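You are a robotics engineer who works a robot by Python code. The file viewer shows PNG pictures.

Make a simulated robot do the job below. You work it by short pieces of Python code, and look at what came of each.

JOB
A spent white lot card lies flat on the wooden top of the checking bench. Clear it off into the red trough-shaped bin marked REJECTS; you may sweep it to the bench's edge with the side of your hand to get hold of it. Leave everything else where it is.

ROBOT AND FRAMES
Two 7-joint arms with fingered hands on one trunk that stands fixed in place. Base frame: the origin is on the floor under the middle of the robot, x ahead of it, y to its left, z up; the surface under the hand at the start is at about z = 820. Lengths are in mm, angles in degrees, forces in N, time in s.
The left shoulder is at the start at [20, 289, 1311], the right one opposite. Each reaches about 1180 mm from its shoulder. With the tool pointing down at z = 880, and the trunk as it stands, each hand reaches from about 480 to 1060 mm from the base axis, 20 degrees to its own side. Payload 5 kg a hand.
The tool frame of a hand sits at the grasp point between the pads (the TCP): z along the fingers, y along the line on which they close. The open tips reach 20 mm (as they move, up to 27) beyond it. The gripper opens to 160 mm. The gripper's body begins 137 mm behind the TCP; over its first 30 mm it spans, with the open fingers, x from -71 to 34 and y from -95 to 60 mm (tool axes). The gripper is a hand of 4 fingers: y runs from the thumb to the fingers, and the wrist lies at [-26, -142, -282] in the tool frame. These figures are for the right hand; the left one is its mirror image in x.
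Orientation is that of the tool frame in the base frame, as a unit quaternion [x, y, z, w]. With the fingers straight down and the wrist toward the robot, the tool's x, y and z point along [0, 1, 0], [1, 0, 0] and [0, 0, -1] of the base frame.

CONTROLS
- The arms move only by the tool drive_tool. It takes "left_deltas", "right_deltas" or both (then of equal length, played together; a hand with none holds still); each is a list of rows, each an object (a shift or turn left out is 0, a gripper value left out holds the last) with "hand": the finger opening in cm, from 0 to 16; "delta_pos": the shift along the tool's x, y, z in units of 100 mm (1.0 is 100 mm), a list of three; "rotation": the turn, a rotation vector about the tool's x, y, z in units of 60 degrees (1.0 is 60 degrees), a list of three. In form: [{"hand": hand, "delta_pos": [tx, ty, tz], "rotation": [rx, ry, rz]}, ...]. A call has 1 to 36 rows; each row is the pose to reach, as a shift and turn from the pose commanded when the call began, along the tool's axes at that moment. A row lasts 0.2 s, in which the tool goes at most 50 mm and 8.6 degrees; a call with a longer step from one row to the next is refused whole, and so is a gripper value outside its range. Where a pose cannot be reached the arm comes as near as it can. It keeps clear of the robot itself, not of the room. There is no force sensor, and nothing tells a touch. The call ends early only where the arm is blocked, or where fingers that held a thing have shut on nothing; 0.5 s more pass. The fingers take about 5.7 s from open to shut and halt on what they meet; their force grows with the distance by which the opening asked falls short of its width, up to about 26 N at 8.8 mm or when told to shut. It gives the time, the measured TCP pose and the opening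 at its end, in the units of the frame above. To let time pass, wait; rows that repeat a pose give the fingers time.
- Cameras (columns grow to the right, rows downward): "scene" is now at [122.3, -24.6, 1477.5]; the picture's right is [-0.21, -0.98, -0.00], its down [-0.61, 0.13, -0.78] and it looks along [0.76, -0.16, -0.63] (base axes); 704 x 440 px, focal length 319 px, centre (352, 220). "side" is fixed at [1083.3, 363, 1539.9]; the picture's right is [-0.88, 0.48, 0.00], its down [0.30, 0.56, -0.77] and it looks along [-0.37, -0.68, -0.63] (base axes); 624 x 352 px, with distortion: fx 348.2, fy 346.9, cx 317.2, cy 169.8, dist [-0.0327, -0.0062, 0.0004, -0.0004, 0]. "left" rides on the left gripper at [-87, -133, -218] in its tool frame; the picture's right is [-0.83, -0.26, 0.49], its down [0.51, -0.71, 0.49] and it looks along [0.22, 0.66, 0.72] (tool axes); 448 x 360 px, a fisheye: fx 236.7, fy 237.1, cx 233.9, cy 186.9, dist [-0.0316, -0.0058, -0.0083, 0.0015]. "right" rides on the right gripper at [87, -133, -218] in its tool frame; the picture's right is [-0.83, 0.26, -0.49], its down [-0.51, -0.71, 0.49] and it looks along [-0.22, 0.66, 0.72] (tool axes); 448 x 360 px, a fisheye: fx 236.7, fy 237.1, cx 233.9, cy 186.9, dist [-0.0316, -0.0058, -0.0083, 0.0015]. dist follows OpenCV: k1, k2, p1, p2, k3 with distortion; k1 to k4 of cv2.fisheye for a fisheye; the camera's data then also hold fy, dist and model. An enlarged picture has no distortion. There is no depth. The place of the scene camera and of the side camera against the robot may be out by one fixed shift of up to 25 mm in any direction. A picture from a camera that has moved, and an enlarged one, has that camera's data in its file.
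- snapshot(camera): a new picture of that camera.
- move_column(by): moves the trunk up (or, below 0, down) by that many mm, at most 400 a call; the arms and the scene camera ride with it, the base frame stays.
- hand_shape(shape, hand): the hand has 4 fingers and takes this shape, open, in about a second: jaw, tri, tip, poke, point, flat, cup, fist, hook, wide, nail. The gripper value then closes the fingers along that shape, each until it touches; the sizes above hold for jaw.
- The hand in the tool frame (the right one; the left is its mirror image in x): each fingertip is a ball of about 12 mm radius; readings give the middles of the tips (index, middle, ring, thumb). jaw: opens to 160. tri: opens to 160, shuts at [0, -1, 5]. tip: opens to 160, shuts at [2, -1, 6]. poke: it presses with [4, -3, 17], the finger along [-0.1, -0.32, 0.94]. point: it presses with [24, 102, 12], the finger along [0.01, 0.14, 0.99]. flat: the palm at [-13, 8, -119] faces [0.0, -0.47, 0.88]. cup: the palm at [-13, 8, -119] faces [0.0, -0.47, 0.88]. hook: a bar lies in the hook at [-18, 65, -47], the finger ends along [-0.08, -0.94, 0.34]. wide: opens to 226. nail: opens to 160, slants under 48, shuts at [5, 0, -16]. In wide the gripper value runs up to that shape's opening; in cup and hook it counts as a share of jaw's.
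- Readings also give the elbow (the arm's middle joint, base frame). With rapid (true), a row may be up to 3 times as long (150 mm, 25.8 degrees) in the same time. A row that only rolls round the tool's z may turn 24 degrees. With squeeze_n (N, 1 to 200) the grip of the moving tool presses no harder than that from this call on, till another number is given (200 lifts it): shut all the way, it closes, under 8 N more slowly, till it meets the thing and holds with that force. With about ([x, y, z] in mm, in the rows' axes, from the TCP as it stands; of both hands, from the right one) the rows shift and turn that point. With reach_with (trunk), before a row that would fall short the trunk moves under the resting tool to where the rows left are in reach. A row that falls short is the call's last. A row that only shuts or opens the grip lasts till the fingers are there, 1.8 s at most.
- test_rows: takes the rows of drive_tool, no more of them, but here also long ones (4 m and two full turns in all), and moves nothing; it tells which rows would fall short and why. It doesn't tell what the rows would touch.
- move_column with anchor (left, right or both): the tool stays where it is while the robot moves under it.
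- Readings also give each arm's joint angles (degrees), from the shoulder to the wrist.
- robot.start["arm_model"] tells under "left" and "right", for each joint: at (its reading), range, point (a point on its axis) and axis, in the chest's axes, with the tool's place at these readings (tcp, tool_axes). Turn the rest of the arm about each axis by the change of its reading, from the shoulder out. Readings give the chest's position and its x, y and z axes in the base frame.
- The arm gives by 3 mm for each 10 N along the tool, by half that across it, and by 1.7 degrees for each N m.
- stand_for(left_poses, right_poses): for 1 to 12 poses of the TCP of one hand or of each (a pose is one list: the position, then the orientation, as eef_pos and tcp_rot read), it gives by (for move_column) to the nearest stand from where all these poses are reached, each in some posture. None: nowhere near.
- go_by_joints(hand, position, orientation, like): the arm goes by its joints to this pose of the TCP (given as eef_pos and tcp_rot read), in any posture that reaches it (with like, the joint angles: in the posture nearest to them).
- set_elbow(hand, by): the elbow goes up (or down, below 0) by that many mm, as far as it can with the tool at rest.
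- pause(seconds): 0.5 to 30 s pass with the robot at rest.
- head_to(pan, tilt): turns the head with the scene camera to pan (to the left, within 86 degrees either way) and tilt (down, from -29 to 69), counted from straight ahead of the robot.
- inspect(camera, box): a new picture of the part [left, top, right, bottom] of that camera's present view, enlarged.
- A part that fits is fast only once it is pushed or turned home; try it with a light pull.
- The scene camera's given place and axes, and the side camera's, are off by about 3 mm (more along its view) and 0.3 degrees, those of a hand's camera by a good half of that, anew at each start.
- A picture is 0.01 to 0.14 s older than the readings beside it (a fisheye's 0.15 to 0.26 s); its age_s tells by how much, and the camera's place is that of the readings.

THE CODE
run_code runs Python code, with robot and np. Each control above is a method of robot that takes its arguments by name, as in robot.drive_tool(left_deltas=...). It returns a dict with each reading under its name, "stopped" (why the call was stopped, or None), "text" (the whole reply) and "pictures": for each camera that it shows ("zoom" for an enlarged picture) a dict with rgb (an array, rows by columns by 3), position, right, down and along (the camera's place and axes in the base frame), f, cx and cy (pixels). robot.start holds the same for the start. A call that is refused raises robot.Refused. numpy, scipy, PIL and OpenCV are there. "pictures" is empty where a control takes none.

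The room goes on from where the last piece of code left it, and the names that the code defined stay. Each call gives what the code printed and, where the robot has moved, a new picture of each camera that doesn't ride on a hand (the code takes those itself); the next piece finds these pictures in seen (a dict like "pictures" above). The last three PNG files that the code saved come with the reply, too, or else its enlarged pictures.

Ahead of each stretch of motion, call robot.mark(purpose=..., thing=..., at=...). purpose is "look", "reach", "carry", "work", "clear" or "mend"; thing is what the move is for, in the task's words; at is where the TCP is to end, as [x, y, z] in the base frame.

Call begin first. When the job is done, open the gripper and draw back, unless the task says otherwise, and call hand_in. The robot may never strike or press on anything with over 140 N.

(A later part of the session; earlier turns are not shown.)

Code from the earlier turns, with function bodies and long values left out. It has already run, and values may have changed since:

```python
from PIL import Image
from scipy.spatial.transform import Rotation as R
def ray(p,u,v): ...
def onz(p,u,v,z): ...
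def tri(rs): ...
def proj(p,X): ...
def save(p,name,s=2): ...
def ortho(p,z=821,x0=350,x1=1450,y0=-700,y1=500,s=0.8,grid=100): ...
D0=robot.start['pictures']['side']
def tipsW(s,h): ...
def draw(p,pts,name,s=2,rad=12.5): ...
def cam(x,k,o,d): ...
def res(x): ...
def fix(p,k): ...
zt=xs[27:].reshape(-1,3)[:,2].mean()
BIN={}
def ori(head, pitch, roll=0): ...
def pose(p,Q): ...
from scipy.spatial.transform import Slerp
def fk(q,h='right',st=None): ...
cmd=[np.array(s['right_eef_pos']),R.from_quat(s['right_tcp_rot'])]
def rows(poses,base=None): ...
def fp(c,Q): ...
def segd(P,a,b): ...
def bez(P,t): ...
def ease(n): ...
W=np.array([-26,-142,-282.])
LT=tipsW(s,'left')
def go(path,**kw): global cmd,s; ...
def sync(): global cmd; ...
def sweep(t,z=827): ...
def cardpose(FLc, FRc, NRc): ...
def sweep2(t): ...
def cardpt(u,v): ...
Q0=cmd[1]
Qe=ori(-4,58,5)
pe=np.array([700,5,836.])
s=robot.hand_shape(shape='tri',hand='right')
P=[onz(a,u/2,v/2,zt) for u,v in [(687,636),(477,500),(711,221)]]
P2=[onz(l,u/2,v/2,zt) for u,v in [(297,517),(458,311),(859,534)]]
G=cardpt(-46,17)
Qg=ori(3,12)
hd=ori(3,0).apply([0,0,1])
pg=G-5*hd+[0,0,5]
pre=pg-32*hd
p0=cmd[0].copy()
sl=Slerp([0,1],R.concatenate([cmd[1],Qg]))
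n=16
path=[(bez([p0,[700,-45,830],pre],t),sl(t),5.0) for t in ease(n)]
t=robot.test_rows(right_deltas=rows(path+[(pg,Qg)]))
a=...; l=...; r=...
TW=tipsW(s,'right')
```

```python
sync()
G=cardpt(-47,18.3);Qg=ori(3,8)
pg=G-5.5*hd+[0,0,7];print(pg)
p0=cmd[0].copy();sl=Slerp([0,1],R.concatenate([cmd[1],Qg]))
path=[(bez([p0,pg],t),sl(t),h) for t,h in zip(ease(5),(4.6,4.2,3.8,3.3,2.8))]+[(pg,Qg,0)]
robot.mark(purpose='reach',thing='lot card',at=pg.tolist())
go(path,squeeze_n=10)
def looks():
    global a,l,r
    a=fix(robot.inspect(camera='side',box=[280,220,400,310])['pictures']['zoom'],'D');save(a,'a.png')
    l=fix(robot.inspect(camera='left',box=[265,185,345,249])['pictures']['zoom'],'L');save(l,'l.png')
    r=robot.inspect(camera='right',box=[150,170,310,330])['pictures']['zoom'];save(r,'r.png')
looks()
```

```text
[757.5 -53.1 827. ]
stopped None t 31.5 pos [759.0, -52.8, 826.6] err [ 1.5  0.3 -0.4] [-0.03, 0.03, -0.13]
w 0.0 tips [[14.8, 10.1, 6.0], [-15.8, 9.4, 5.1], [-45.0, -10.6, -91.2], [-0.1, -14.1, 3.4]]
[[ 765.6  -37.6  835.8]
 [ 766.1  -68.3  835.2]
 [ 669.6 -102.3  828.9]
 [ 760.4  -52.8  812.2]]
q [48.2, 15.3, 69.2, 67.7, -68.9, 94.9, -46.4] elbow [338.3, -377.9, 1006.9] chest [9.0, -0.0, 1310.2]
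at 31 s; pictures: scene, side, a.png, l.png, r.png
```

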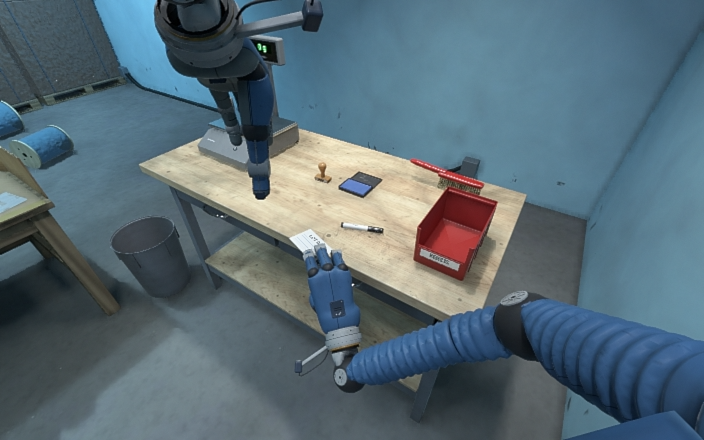

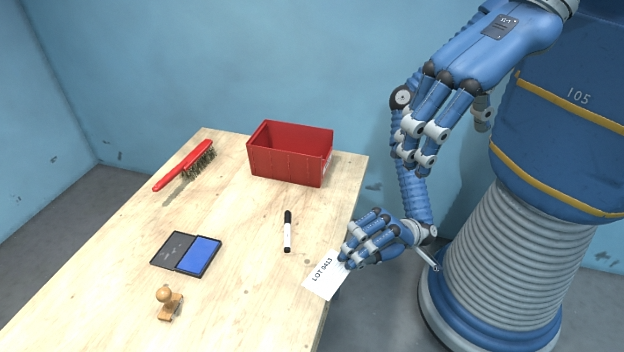

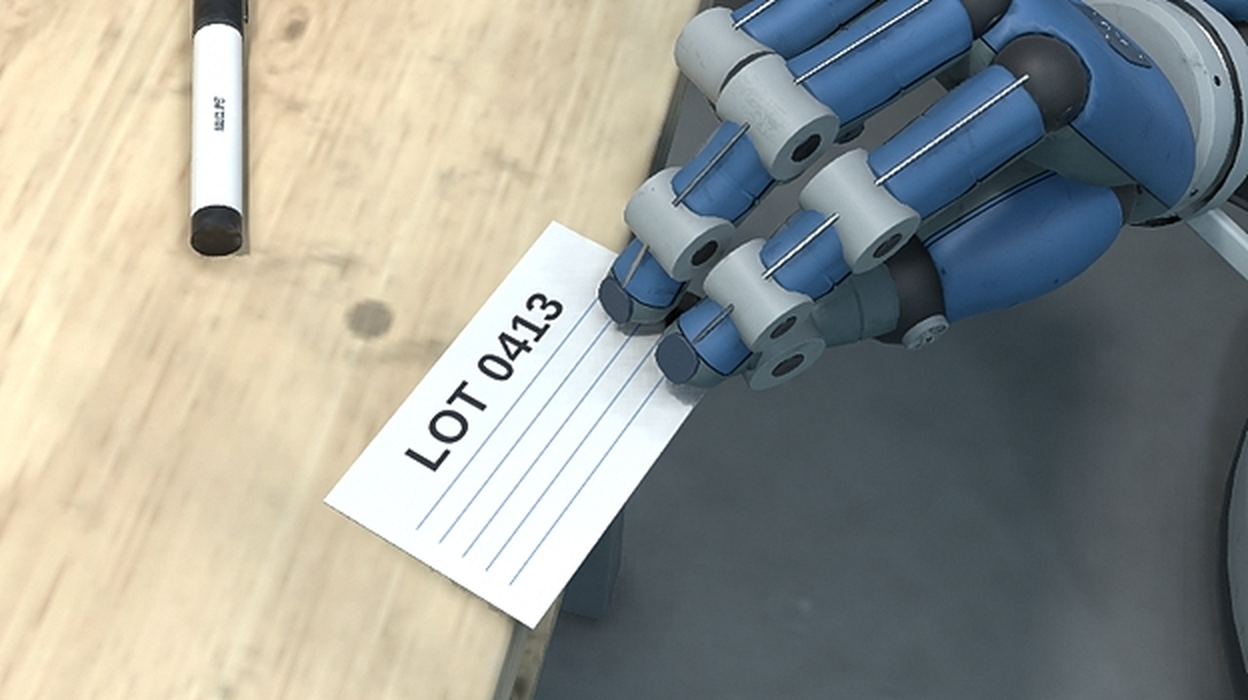

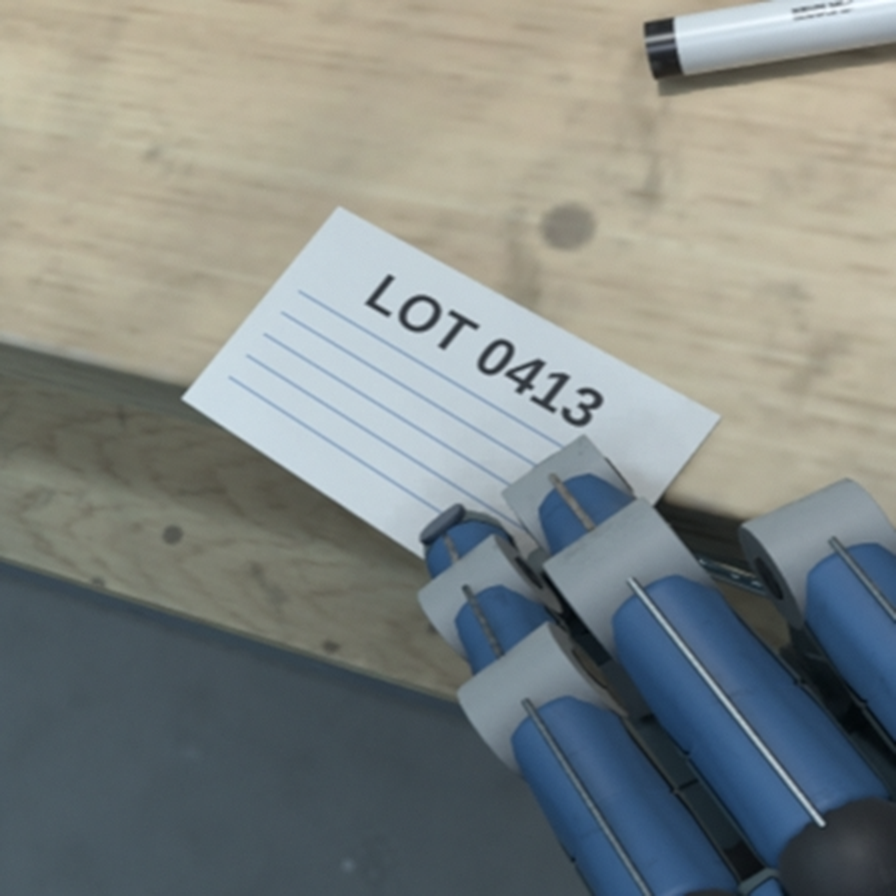

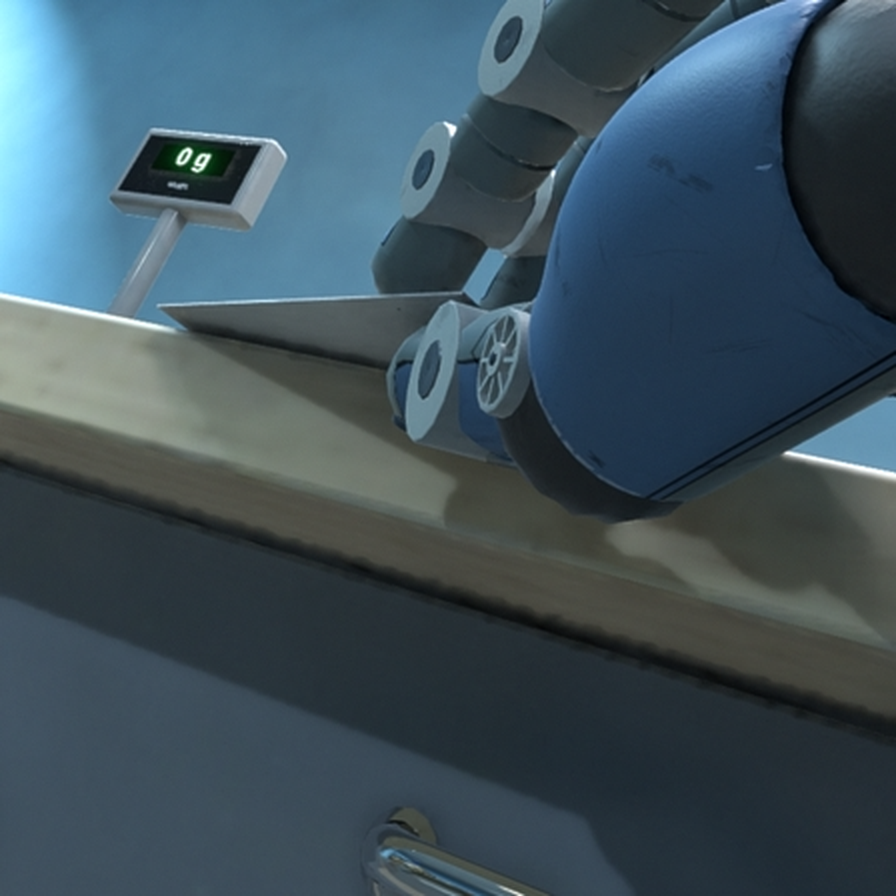

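```python
Qm=R.from_quat(s['right_tcp_rot']);pm=np.array(s['right_eef_pos'])
CT=np.array([ori(3,0).inv().apply(cardpt(u,v)-pm) for u,v in [(63.5,38),(63.5,-38),(-63.5,-38),(-63.5,38)]]);CT[:,1]=-2;print(CT)
BC=np.mean([BIN[k] for k in('topFL','topBL','topBR','topFR')],0);BC[2]=820;print(BC)
dd=np.array([1,-1,0])/2**.5;ee=np.array([1,1,0])/2**.5
def tobin(X):X=np.atleast_2d(X)-BC;return np.stack([X@dd,X@ee,X[:,2]],1)
boxes=[([-117,69,0],[117,75,126]),([-117,-75,0],[117,-69,126]),([105,-75,0],[117,75,126]),([-118,-75,0],[-111,75,70]),([-117,-75,0],[117,75,3])]
def bd(X):
    Y=tobin(X);return np.min([np.linalg.norm(np.maximum(0,np.maximum(np.array(lo)-Y,Y-np.array(hi))),axis=1) for lo,hi in boxes],0)
HS=np.array([[15,10,6,13],[-16,10,5,13],[0,-14,4,14],[0,-32,-22,21],[0,-48,-65,24],[5,-48,-100,30],[10,-45,-135,28],[18,32,-14,19],[-18,38,-8,19],[18,55,-42,21],[-18,68,-34,21],[-50,20,-70,19],[-52,58,-62,22],[-45,-10,-90,13],[-26,-65,-182,58],[-26,-142,-282,48],[87,-133,-218,28]],float)
CS=np.array([CT[i]*(1-t)+CT[(i+1)%4]*t for i in range(4) for t in np.linspace(0,1,8)])
Qf=ori(-45,58)*R.from_euler('y',-14,degrees=True)
Y=tobin(BC+Qf.apply(CT));print(Y)
pf=BC+dd*(62-Y[:,0].max())-ee*(Y[:,1].max()+Y[:,1].min())/2+[0,0,9-Y[:,2].min()];print('pf',pf)
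pa=pf+[0,0,75]-22*dd
p0=cmd[0].copy();sl=Slerp([0,1],R.concatenate([cmd[1],Qf]))
p1=p0+[-2,2,22]
def ss(t):t=np.clip(t,0,1);return 3*t*t-2*t**3
path=[(p0+[-.5,.5,4],cmd[1]),(p0+[-1,1,11],cmd[1]),(p1,cmd[1])]+[(bez([p1,p1+[10,0,190],[770,-260,1110],pa+[-5,0,125],pa],t),sl(ss((t-0.03)/0.95))) for t in ease(22)]
prev=cmd
for p,Q in path+[(pf,Qf)]:
    print(p,round(np.linalg.norm(p-prev[0])),round((Q*prev[1].inv()).magnitude()*57.3,1),'hand',round((bd(p+Q.apply(HS[:,:3]))-HS[:,3]).min()),'card',round(bd(p+Q.apply(CS)).min()),'left',round(min((np.linalg.norm(p+Q.apply(HS[:,:3])-b,axis=1)-HS[:,3]).min() for b in LT)),p+Q.apply(W));prev=(p,Q)
print(robot.test_rows(right_deltas=rows(path+[(pf,Qf)]))['text'])
```

```text
[[ 61.2  -2.   97.9]
 [ -8.7  -2.  127.8]
 [-58.5  -2.   10.9]
 [ 11.4  -2.  -18.9]]
[ 719.9 -450.3  820. ]
[[  56.5   35.7  -94.2]
 [  62.9  -39.3 -104.4]
 [  -3.6  -59.4    1.9]
 [  -9.9   15.6   12.1]]
pf [ 727.6 -441.3  933.4]
[757.  -52.6 831. ] 4 0.0 hand 185 card 219 left 289 [459.8 -94.2 729.6]
[756.5 -52.1 838. ] 7 0.0 hand 186 card 219 left 282 [459.3 -93.7 736.6]
[755.5 -51.1 849. ] 11 0.0 hand 187 card 220 left 271 [458.3 -92.7 747.6]
[756.3 -51.6 863.8] 15 0.0 hand 187 card 220 left 257 [459.1 -93.2 762.4]
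[757.3 -53.8 883.1] 20 0.1 hand 185 card 218 left 240 [460.  -95.1 782. ]
[758.4 -58.8 905.8] 23 0.6 hand 182 card 214 left 220 [460.1 -97.8 806.6]
[759.5 -67.5 930.5] 26 1.3 hand 177 card 206 left 198 [ 459.1 -101.1  835.8]
[760.3 -80.8 956.1] 29 2.3 hand 169 card 193 left 178 [ 456.6 -105.1  869.2]
[760.6 -99.  981.4] 31 3.4 hand 163 card 178 left 163 [ 453.  -109.4  906.3]
[ 760.2 -121.9 1005.5] 33 4.4 hand 158 card 162 left 156 [ 449.  -114.   946.3]
[ 758.8 -149.1 1027.6] 35 5.5 hand 156 card 146 left 161 [ 445.9 -118.7  988.4]
[ 756.5 -179.8 1046.9] 36 6.3 hand 148 card 134 left 166 [ 445.1 -123.5 1031.4]
[ 753.  -212.7 1063. ] 37 7.0 hand 134 card 128 left 137 [ 447.7 -128.9 1073.5]
[ 748.6 -246.5 1075.4] 36 7.3 hand 124 card 118 left 117 [ 454.5 -135.1 1113.1]
[ 743.5 -279.9 1083.9] 35 7.3 hand 118 card 95 left 110 [ 465.3 -142.5 1148.2]
[ 737.8 -311.5 1088.3] 32 7.0 hand 116 card 66 left 116 [ 479.3 -151.3 1177. ]
[ 732.  -340.1 1088.7] 29 6.4 hand 116 card 49 left 131 [ 494.9 -161.  1198.6]
[ 726.5 -364.9 1085.2] 26 5.6 hand 113 card 46 left 150 [ 510.4 -171.2 1212.3]
[ 721.6 -385.3 1078.2] 22 4.6 hand 109 card 40 left 164 [ 524.4 -180.9 1218.6]
[ 717.6 -401.  1068.4] 19 3.5 hand 103 card 31 left 171 [ 535.7 -189.3 1218.3]
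[ 714.7 -412.3 1056.3] 17 2.5 hand 96 card 19 left 177 [ 543.9 -196.  1212.6]
[ 712.8 -419.6 1043.2] 15 1.5 hand 87 card 16 left 181 [ 549.  -200.7 1203.1]
[ 712.  -423.6 1030. ] 14 0.7 hand 78 card 20 left 184 [ 551.5 -203.5 1191.7]
[ 711.8 -425.4 1018. ] 12 0.2 hand 69 card 21 left 187 [ 552.2 -205.  1180.1]
[ 712.1 -425.8 1008.4] 10 0.0 hand 61 card 21 left 188 [ 552.4 -205.3 1170.5]
[ 727.6 -441.3  933.4] 78 0.0 hand 19 card 6 left 224 [ 568.  -220.9 1095.5]
every row is in reach
right fingertips at the last pose, as now bent (base frame): [[748.0, -441.0, 930.0], [723.0, -459.0, 936.0], [670.0, -412.0, 1011.0], [721.0, -434.0, 922.0]]
at 31 s; pictures: scene, side
```

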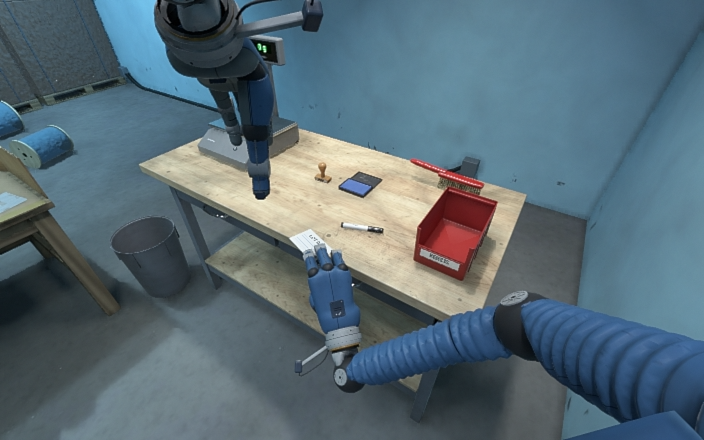

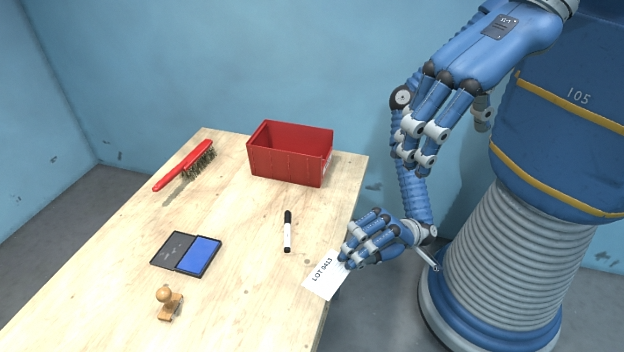

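```python
pa=pf+[0,0,122]-22*dd
path=[(p0+[-.5,.5,4],cmd[1]),(p0+[-1,1,11],cmd[1]),(p1,cmd[1])]+[(bez([p1,p1+[15,-5,160],[775,-270,1090],pa+[0,5,65],pa],t),sl(ss((t-0.03)/0.95))) for t in ease(20)]
print([round(bd(p+Q.apply(CS)).min()) for p,Q in path],[round((bd(p+Q.apply(HS[:,:3]))-HS[:,3]).min()) for p,Q in path])
t=robot.test_rows(right_deltas=rows(path+[(pf,Qf)]));print(t['text'])
if t['text'].startswith('every'):
    robot.mark(purpose='carry',thing='lot card',at=pf.tolist())
    go(path)
    CW=np.array(s['right_eef_pos'])+R.from_quat(s['right_tcp_rot']).apply(CT)
    a=fix(robot.inspect(camera='side',box=[210,70,400,195])['pictures']['zoom'],'D');draw(a,CW,'a.png',2,2)
    b=fix(robot.inspect(camera='scene',box=[380,130,540,290])['pictures']['zoom'],'S');draw(b,CW,'b.png',2,2)
    r=robot.inspect(camera='right',box=[120,150,320,350])['pictures']['zoom'];draw(r,CW,'r.png',2,2)
```

```text
[219, 219, 220, 219, 217, 211, 200, 183, 163, 142, 124, 114, 106, 85, 56, 45, 48, 47, 43, 37, 33, 29, 26] [185, 186, 187, 186, 183, 178, 170, 159, 149, 142, 140, 122, 110, 106, 109, 114, 116, 117, 116, 114, 110, 105, 101]
every row is in reach
right fingertips at the last pose, as now bent (base frame): [[748.0, -441.0, 930.0], [723.0, -459.0, 936.0], [670.0, -412.0, 1011.0], [721.0, -434.0, 922.0]]
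stopped None t 37.0 pos [713.2, -426.0, 1055.2] err [ 1.1 -0.2 -0.2] [-0.03, -0.04, 0.12]
w 0.0 tips [[15.4, 7.8, 4.4], [-15.6, 5.8, 4.4], [-44.9, -6.0, -103.3], [-0.2, -10.9, 4.4]]
[[ 730.7 -423.8 1052.6]
 [ 705.4 -441.1 1057.9]
 [ 654.7 -394.  1146.2]
 [ 707.4 -422.  1045.8]]
q [39.1, 25.5, 144.7, 112.0, -32.5, 115.2, -131.7] elbow [303.6, -466.6, 1008.1] chest [9.1, -1.4, 1310.7]
at 37 s; pictures: scene, side, a.png, b.png, r.png
```

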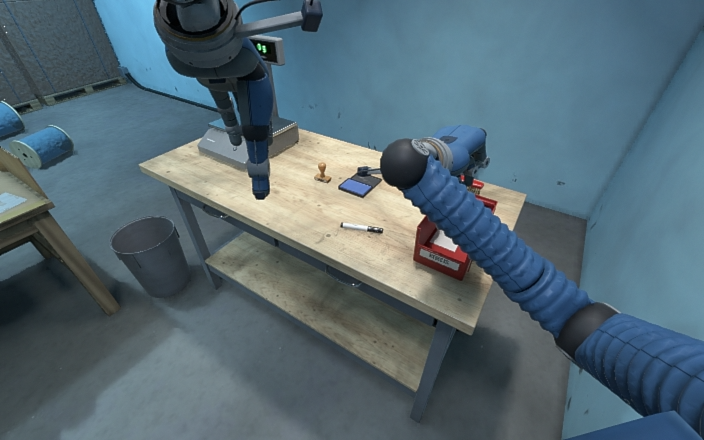

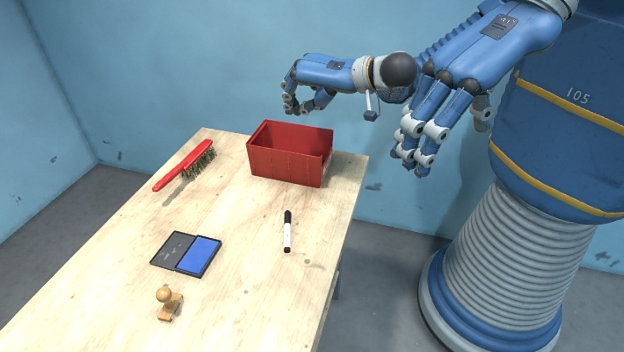

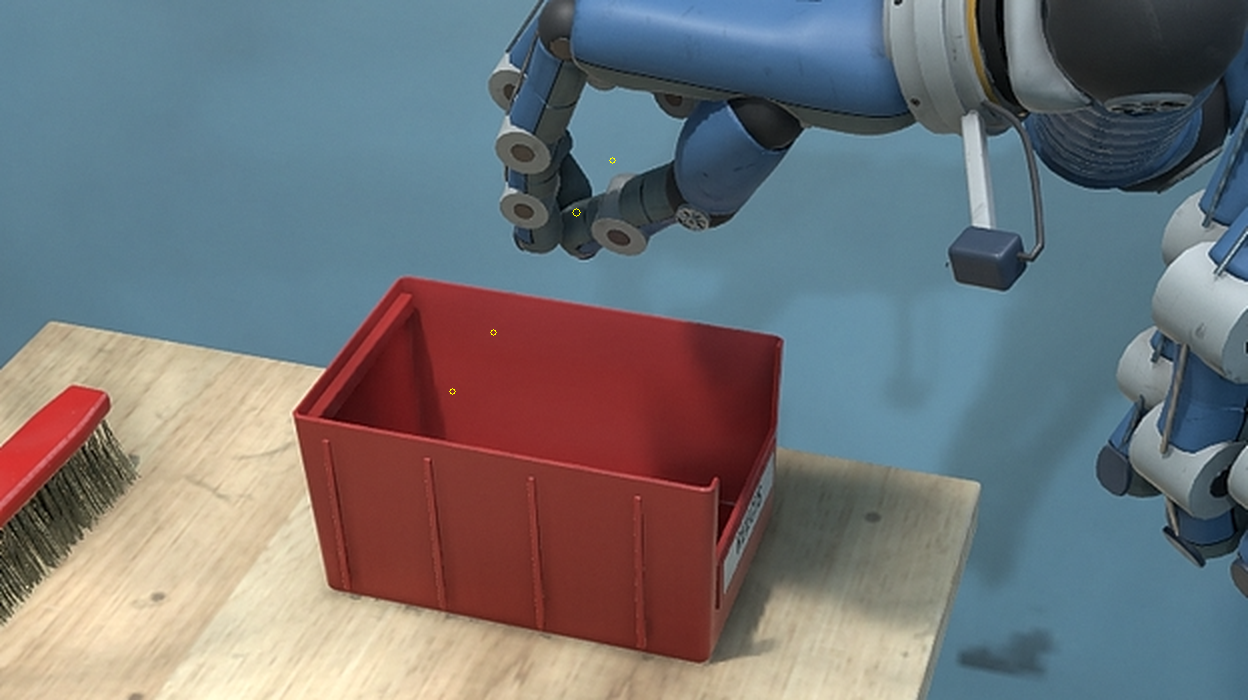

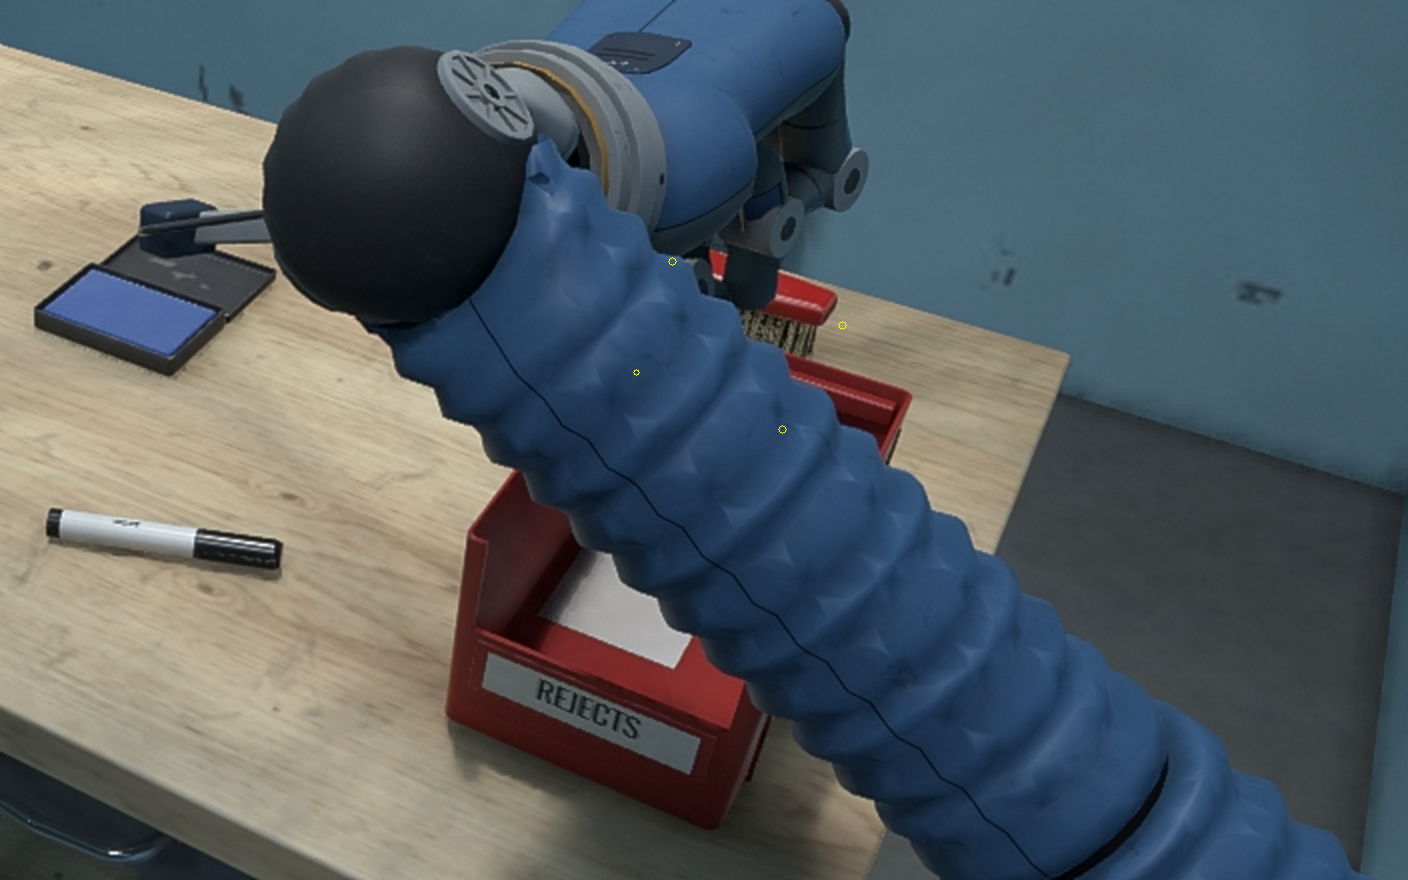

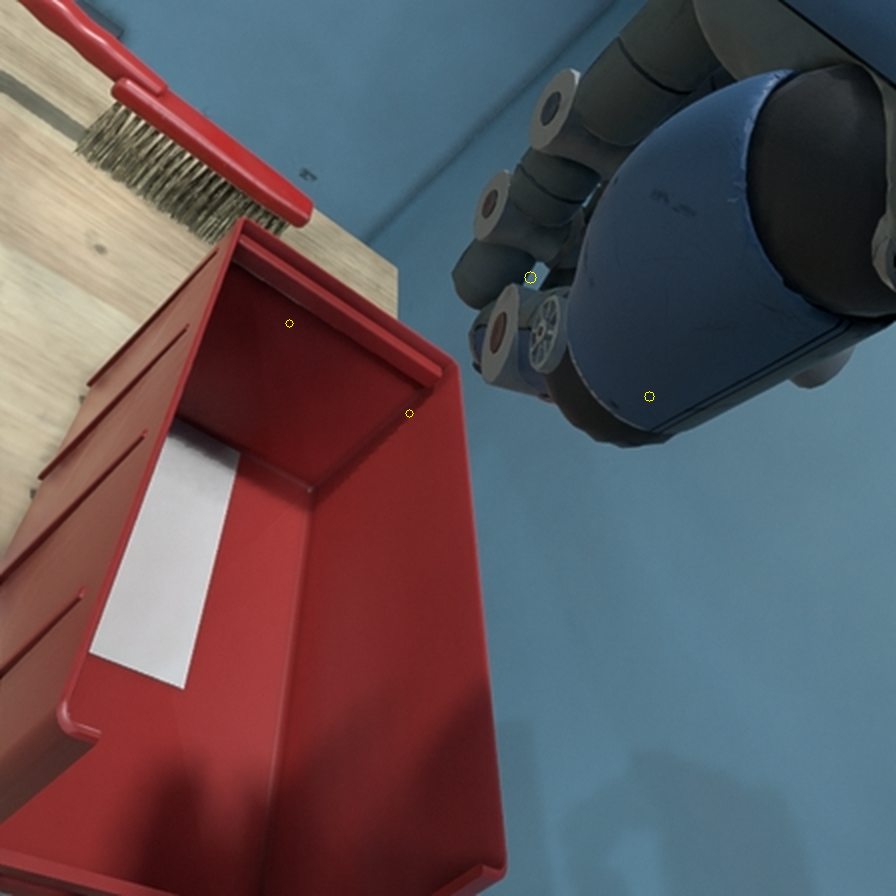

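```python
X,e=tri([ray(r,184/2,689/2),ray(b,675/2,667/2)]);print('card corner',X,e,tobin(X))
pe=np.array([610,-400,1100.]);Qe=ori(-25,58)
p0=cmd[0].copy();sl=Slerp([0,1],R.concatenate([cmd[1],Qe]))
path=[(bez([p0,p0+[-30,10,40],pe],t),sl(t),10.0) for t in ease(14)]
print([round((bd(p+Q.apply(HS[:,:3]))-HS[:,3]).min()) for p,Q in path],pe+Qe.apply(W))
t=robot.test_rows(right_deltas=rows(path));print(t['text'])
if t['text'].startswith('every'):
    robot.mark(purpose='clear',thing='lot card',at=pe.tolist())
    go(path)
    b=robot.inspect(camera='scene',box=[380,140,540,300])['pictures']['zoom'];save(b,'b.png',1.5)
    save(robot.snapshot(camera='right')['pictures']['right'],'r.png')
    D1=robot.snapshot(camera='side')['pictures']['side']
    Image.fromarray(np.vstack([D0['rgb'],D1['rgb'],np.clip(3*np.abs(D0['rgb'].astype(int)-D1['rgb']),0,255).astype(np.uint8)])).save('a.png')
```

```text
card corner [ 695.7 -449.6  825.9] [np.float64(2.1467089893492535), np.float64(2.1467089893492224)] [[-17.7 -16.5   5.9]]
Traceback (most recent call last):
  File "code28", line 6, in <module>
    print([round((bd(p+Q.apply(HS[:,:3]))-HS[:,3]).min()) for p,Q in path],pe+Qe.apply(W))
                                                              ^^^
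ValueError: too many values to unpack (expected 2)
at 37 s; pictures: none, as the robot has not moved
```

```python
print([round((bd(p+Q.apply(HS[:,:3]))-HS[:,3]).min()) for p,Q,_ in path],pe+Qe.apply(W))
t=robot.test_rows(right_deltas=rows(path));print(t['text'])
if t['text'].startswith('every'):
    robot.mark(purpose='clear',thing='lot card',at=pe.tolist())
    go(path)
    b=robot.inspect(camera='scene',box=[380,140,540,300])['pictures']['zoom'];save(b,'b.png',1.5)
    save(robot.snapshot(camera='right')['pictures']['right'],'r.png')
    D1=robot.snapshot(camera='side')['pictures']['side']
    Image.fromarray(np.vstack([D0['rgb'],D1['rgb'],np.clip(3*np.abs(D0['rgb'].astype(int)-D1['rgb']),0,255).astype(np.uint8)])).save('a.png')
```

```text
[103, 108, 113, 119, 124, 126, 128, 130, 131, 131, 131, 131, 131, 131] [ 354.4 -309.5 1263.9]
every row is in reach
right fingertips at the last pose, as now bent (base frame): [[626.0, -390.0, 1099.0], [611.0, -417.0, 1098.0], [538.0, -415.0, 1183.0], [605.0, -397.0, 1090.0]]
stopped None t 41.0 pos [611.3, -399.7, 1098.3] err [ 1.3  0.3 -1.7] [-0.04, -0.03, -0.07]
w 97.4 tips [[15.2, 62.0, 6.0], [-15.1, 62.1, 6.2], [-45.2, -10.9, -87.4], [0.3, -63.9, 5.3]]
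[[ 668.2 -409.5 1126.1]
 [ 655.6 -437.1 1126. ]
 [ 541.8 -417.  1166.6]
 [ 564.9 -377.7 1059.9]]
q [32.8, 56.9, 145.8, 144.3, 2.9, 102.5, -111.0] elbow [185.3, -653.9, 1108.1] chest [8.8, -2.4, 1310.4]
at 41 s; pictures: scene, side, b.png, r.png, a.png
```

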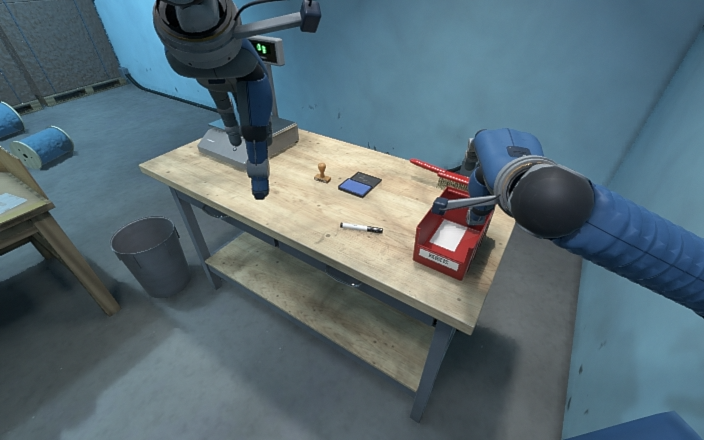

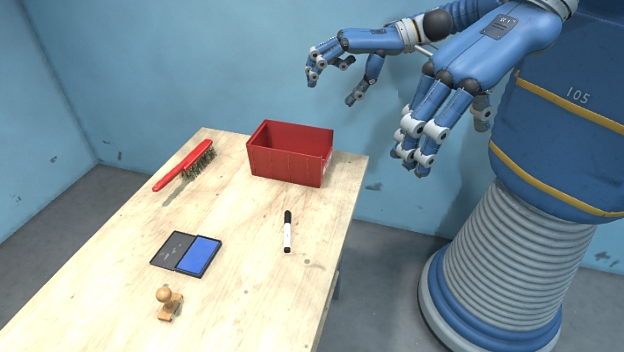

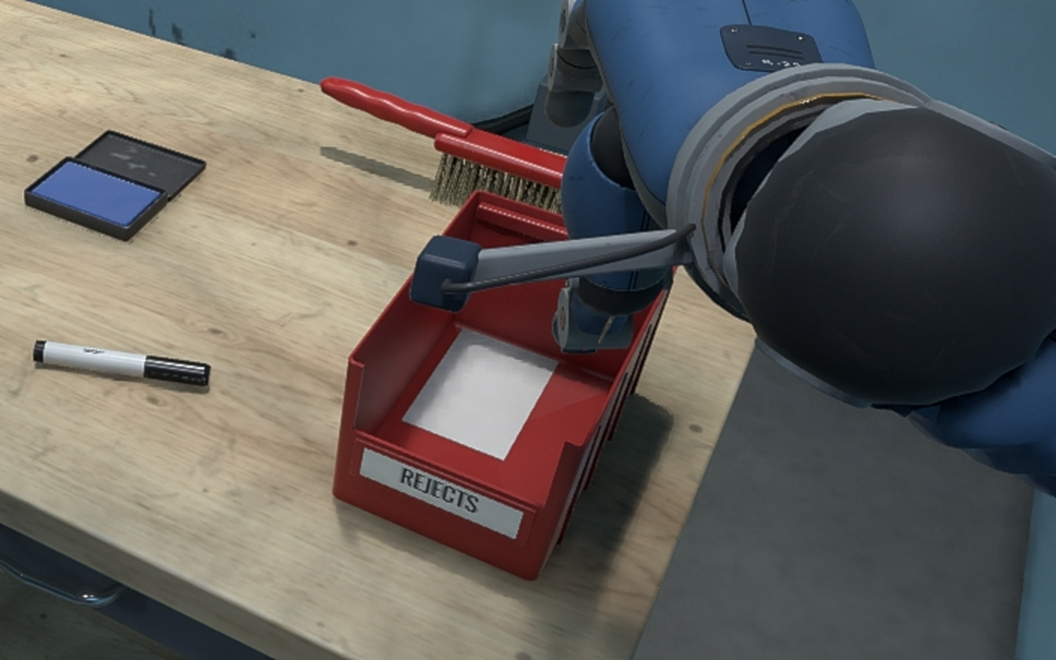

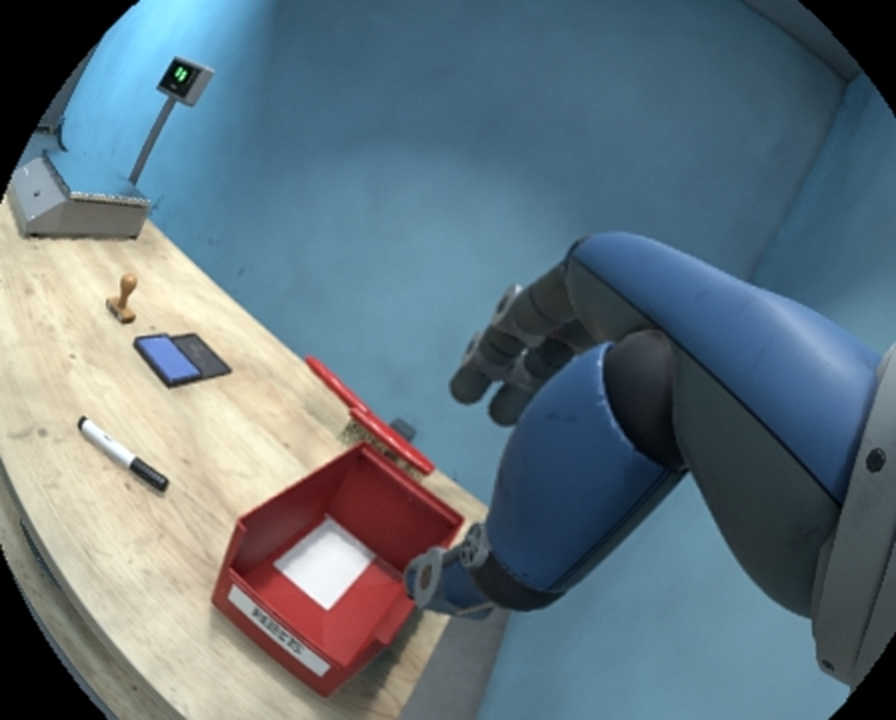

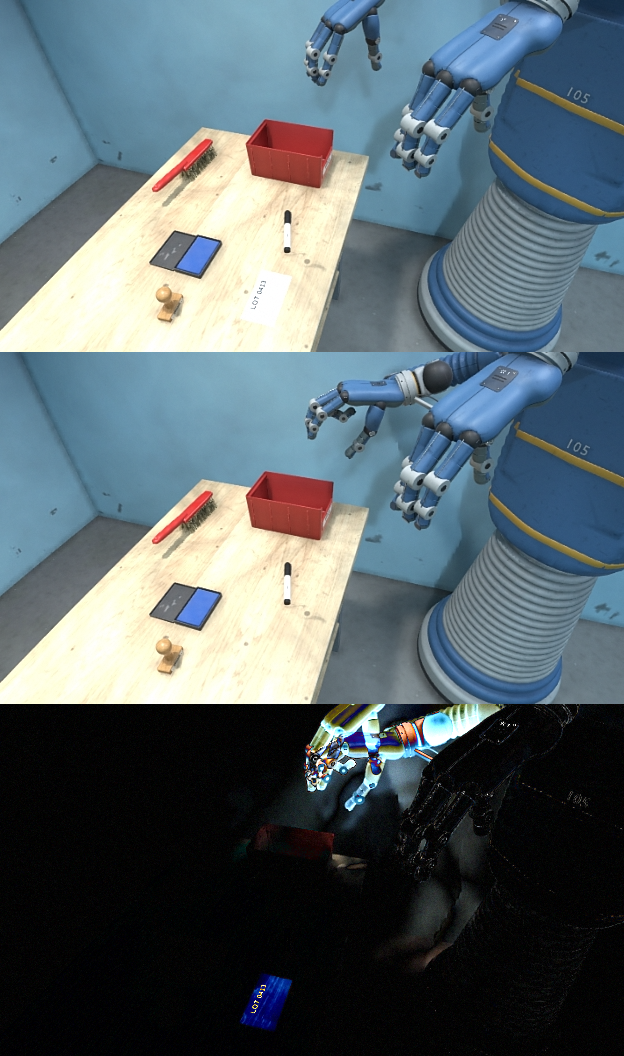

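Request:
hand_in()

```text
Handed in.
```

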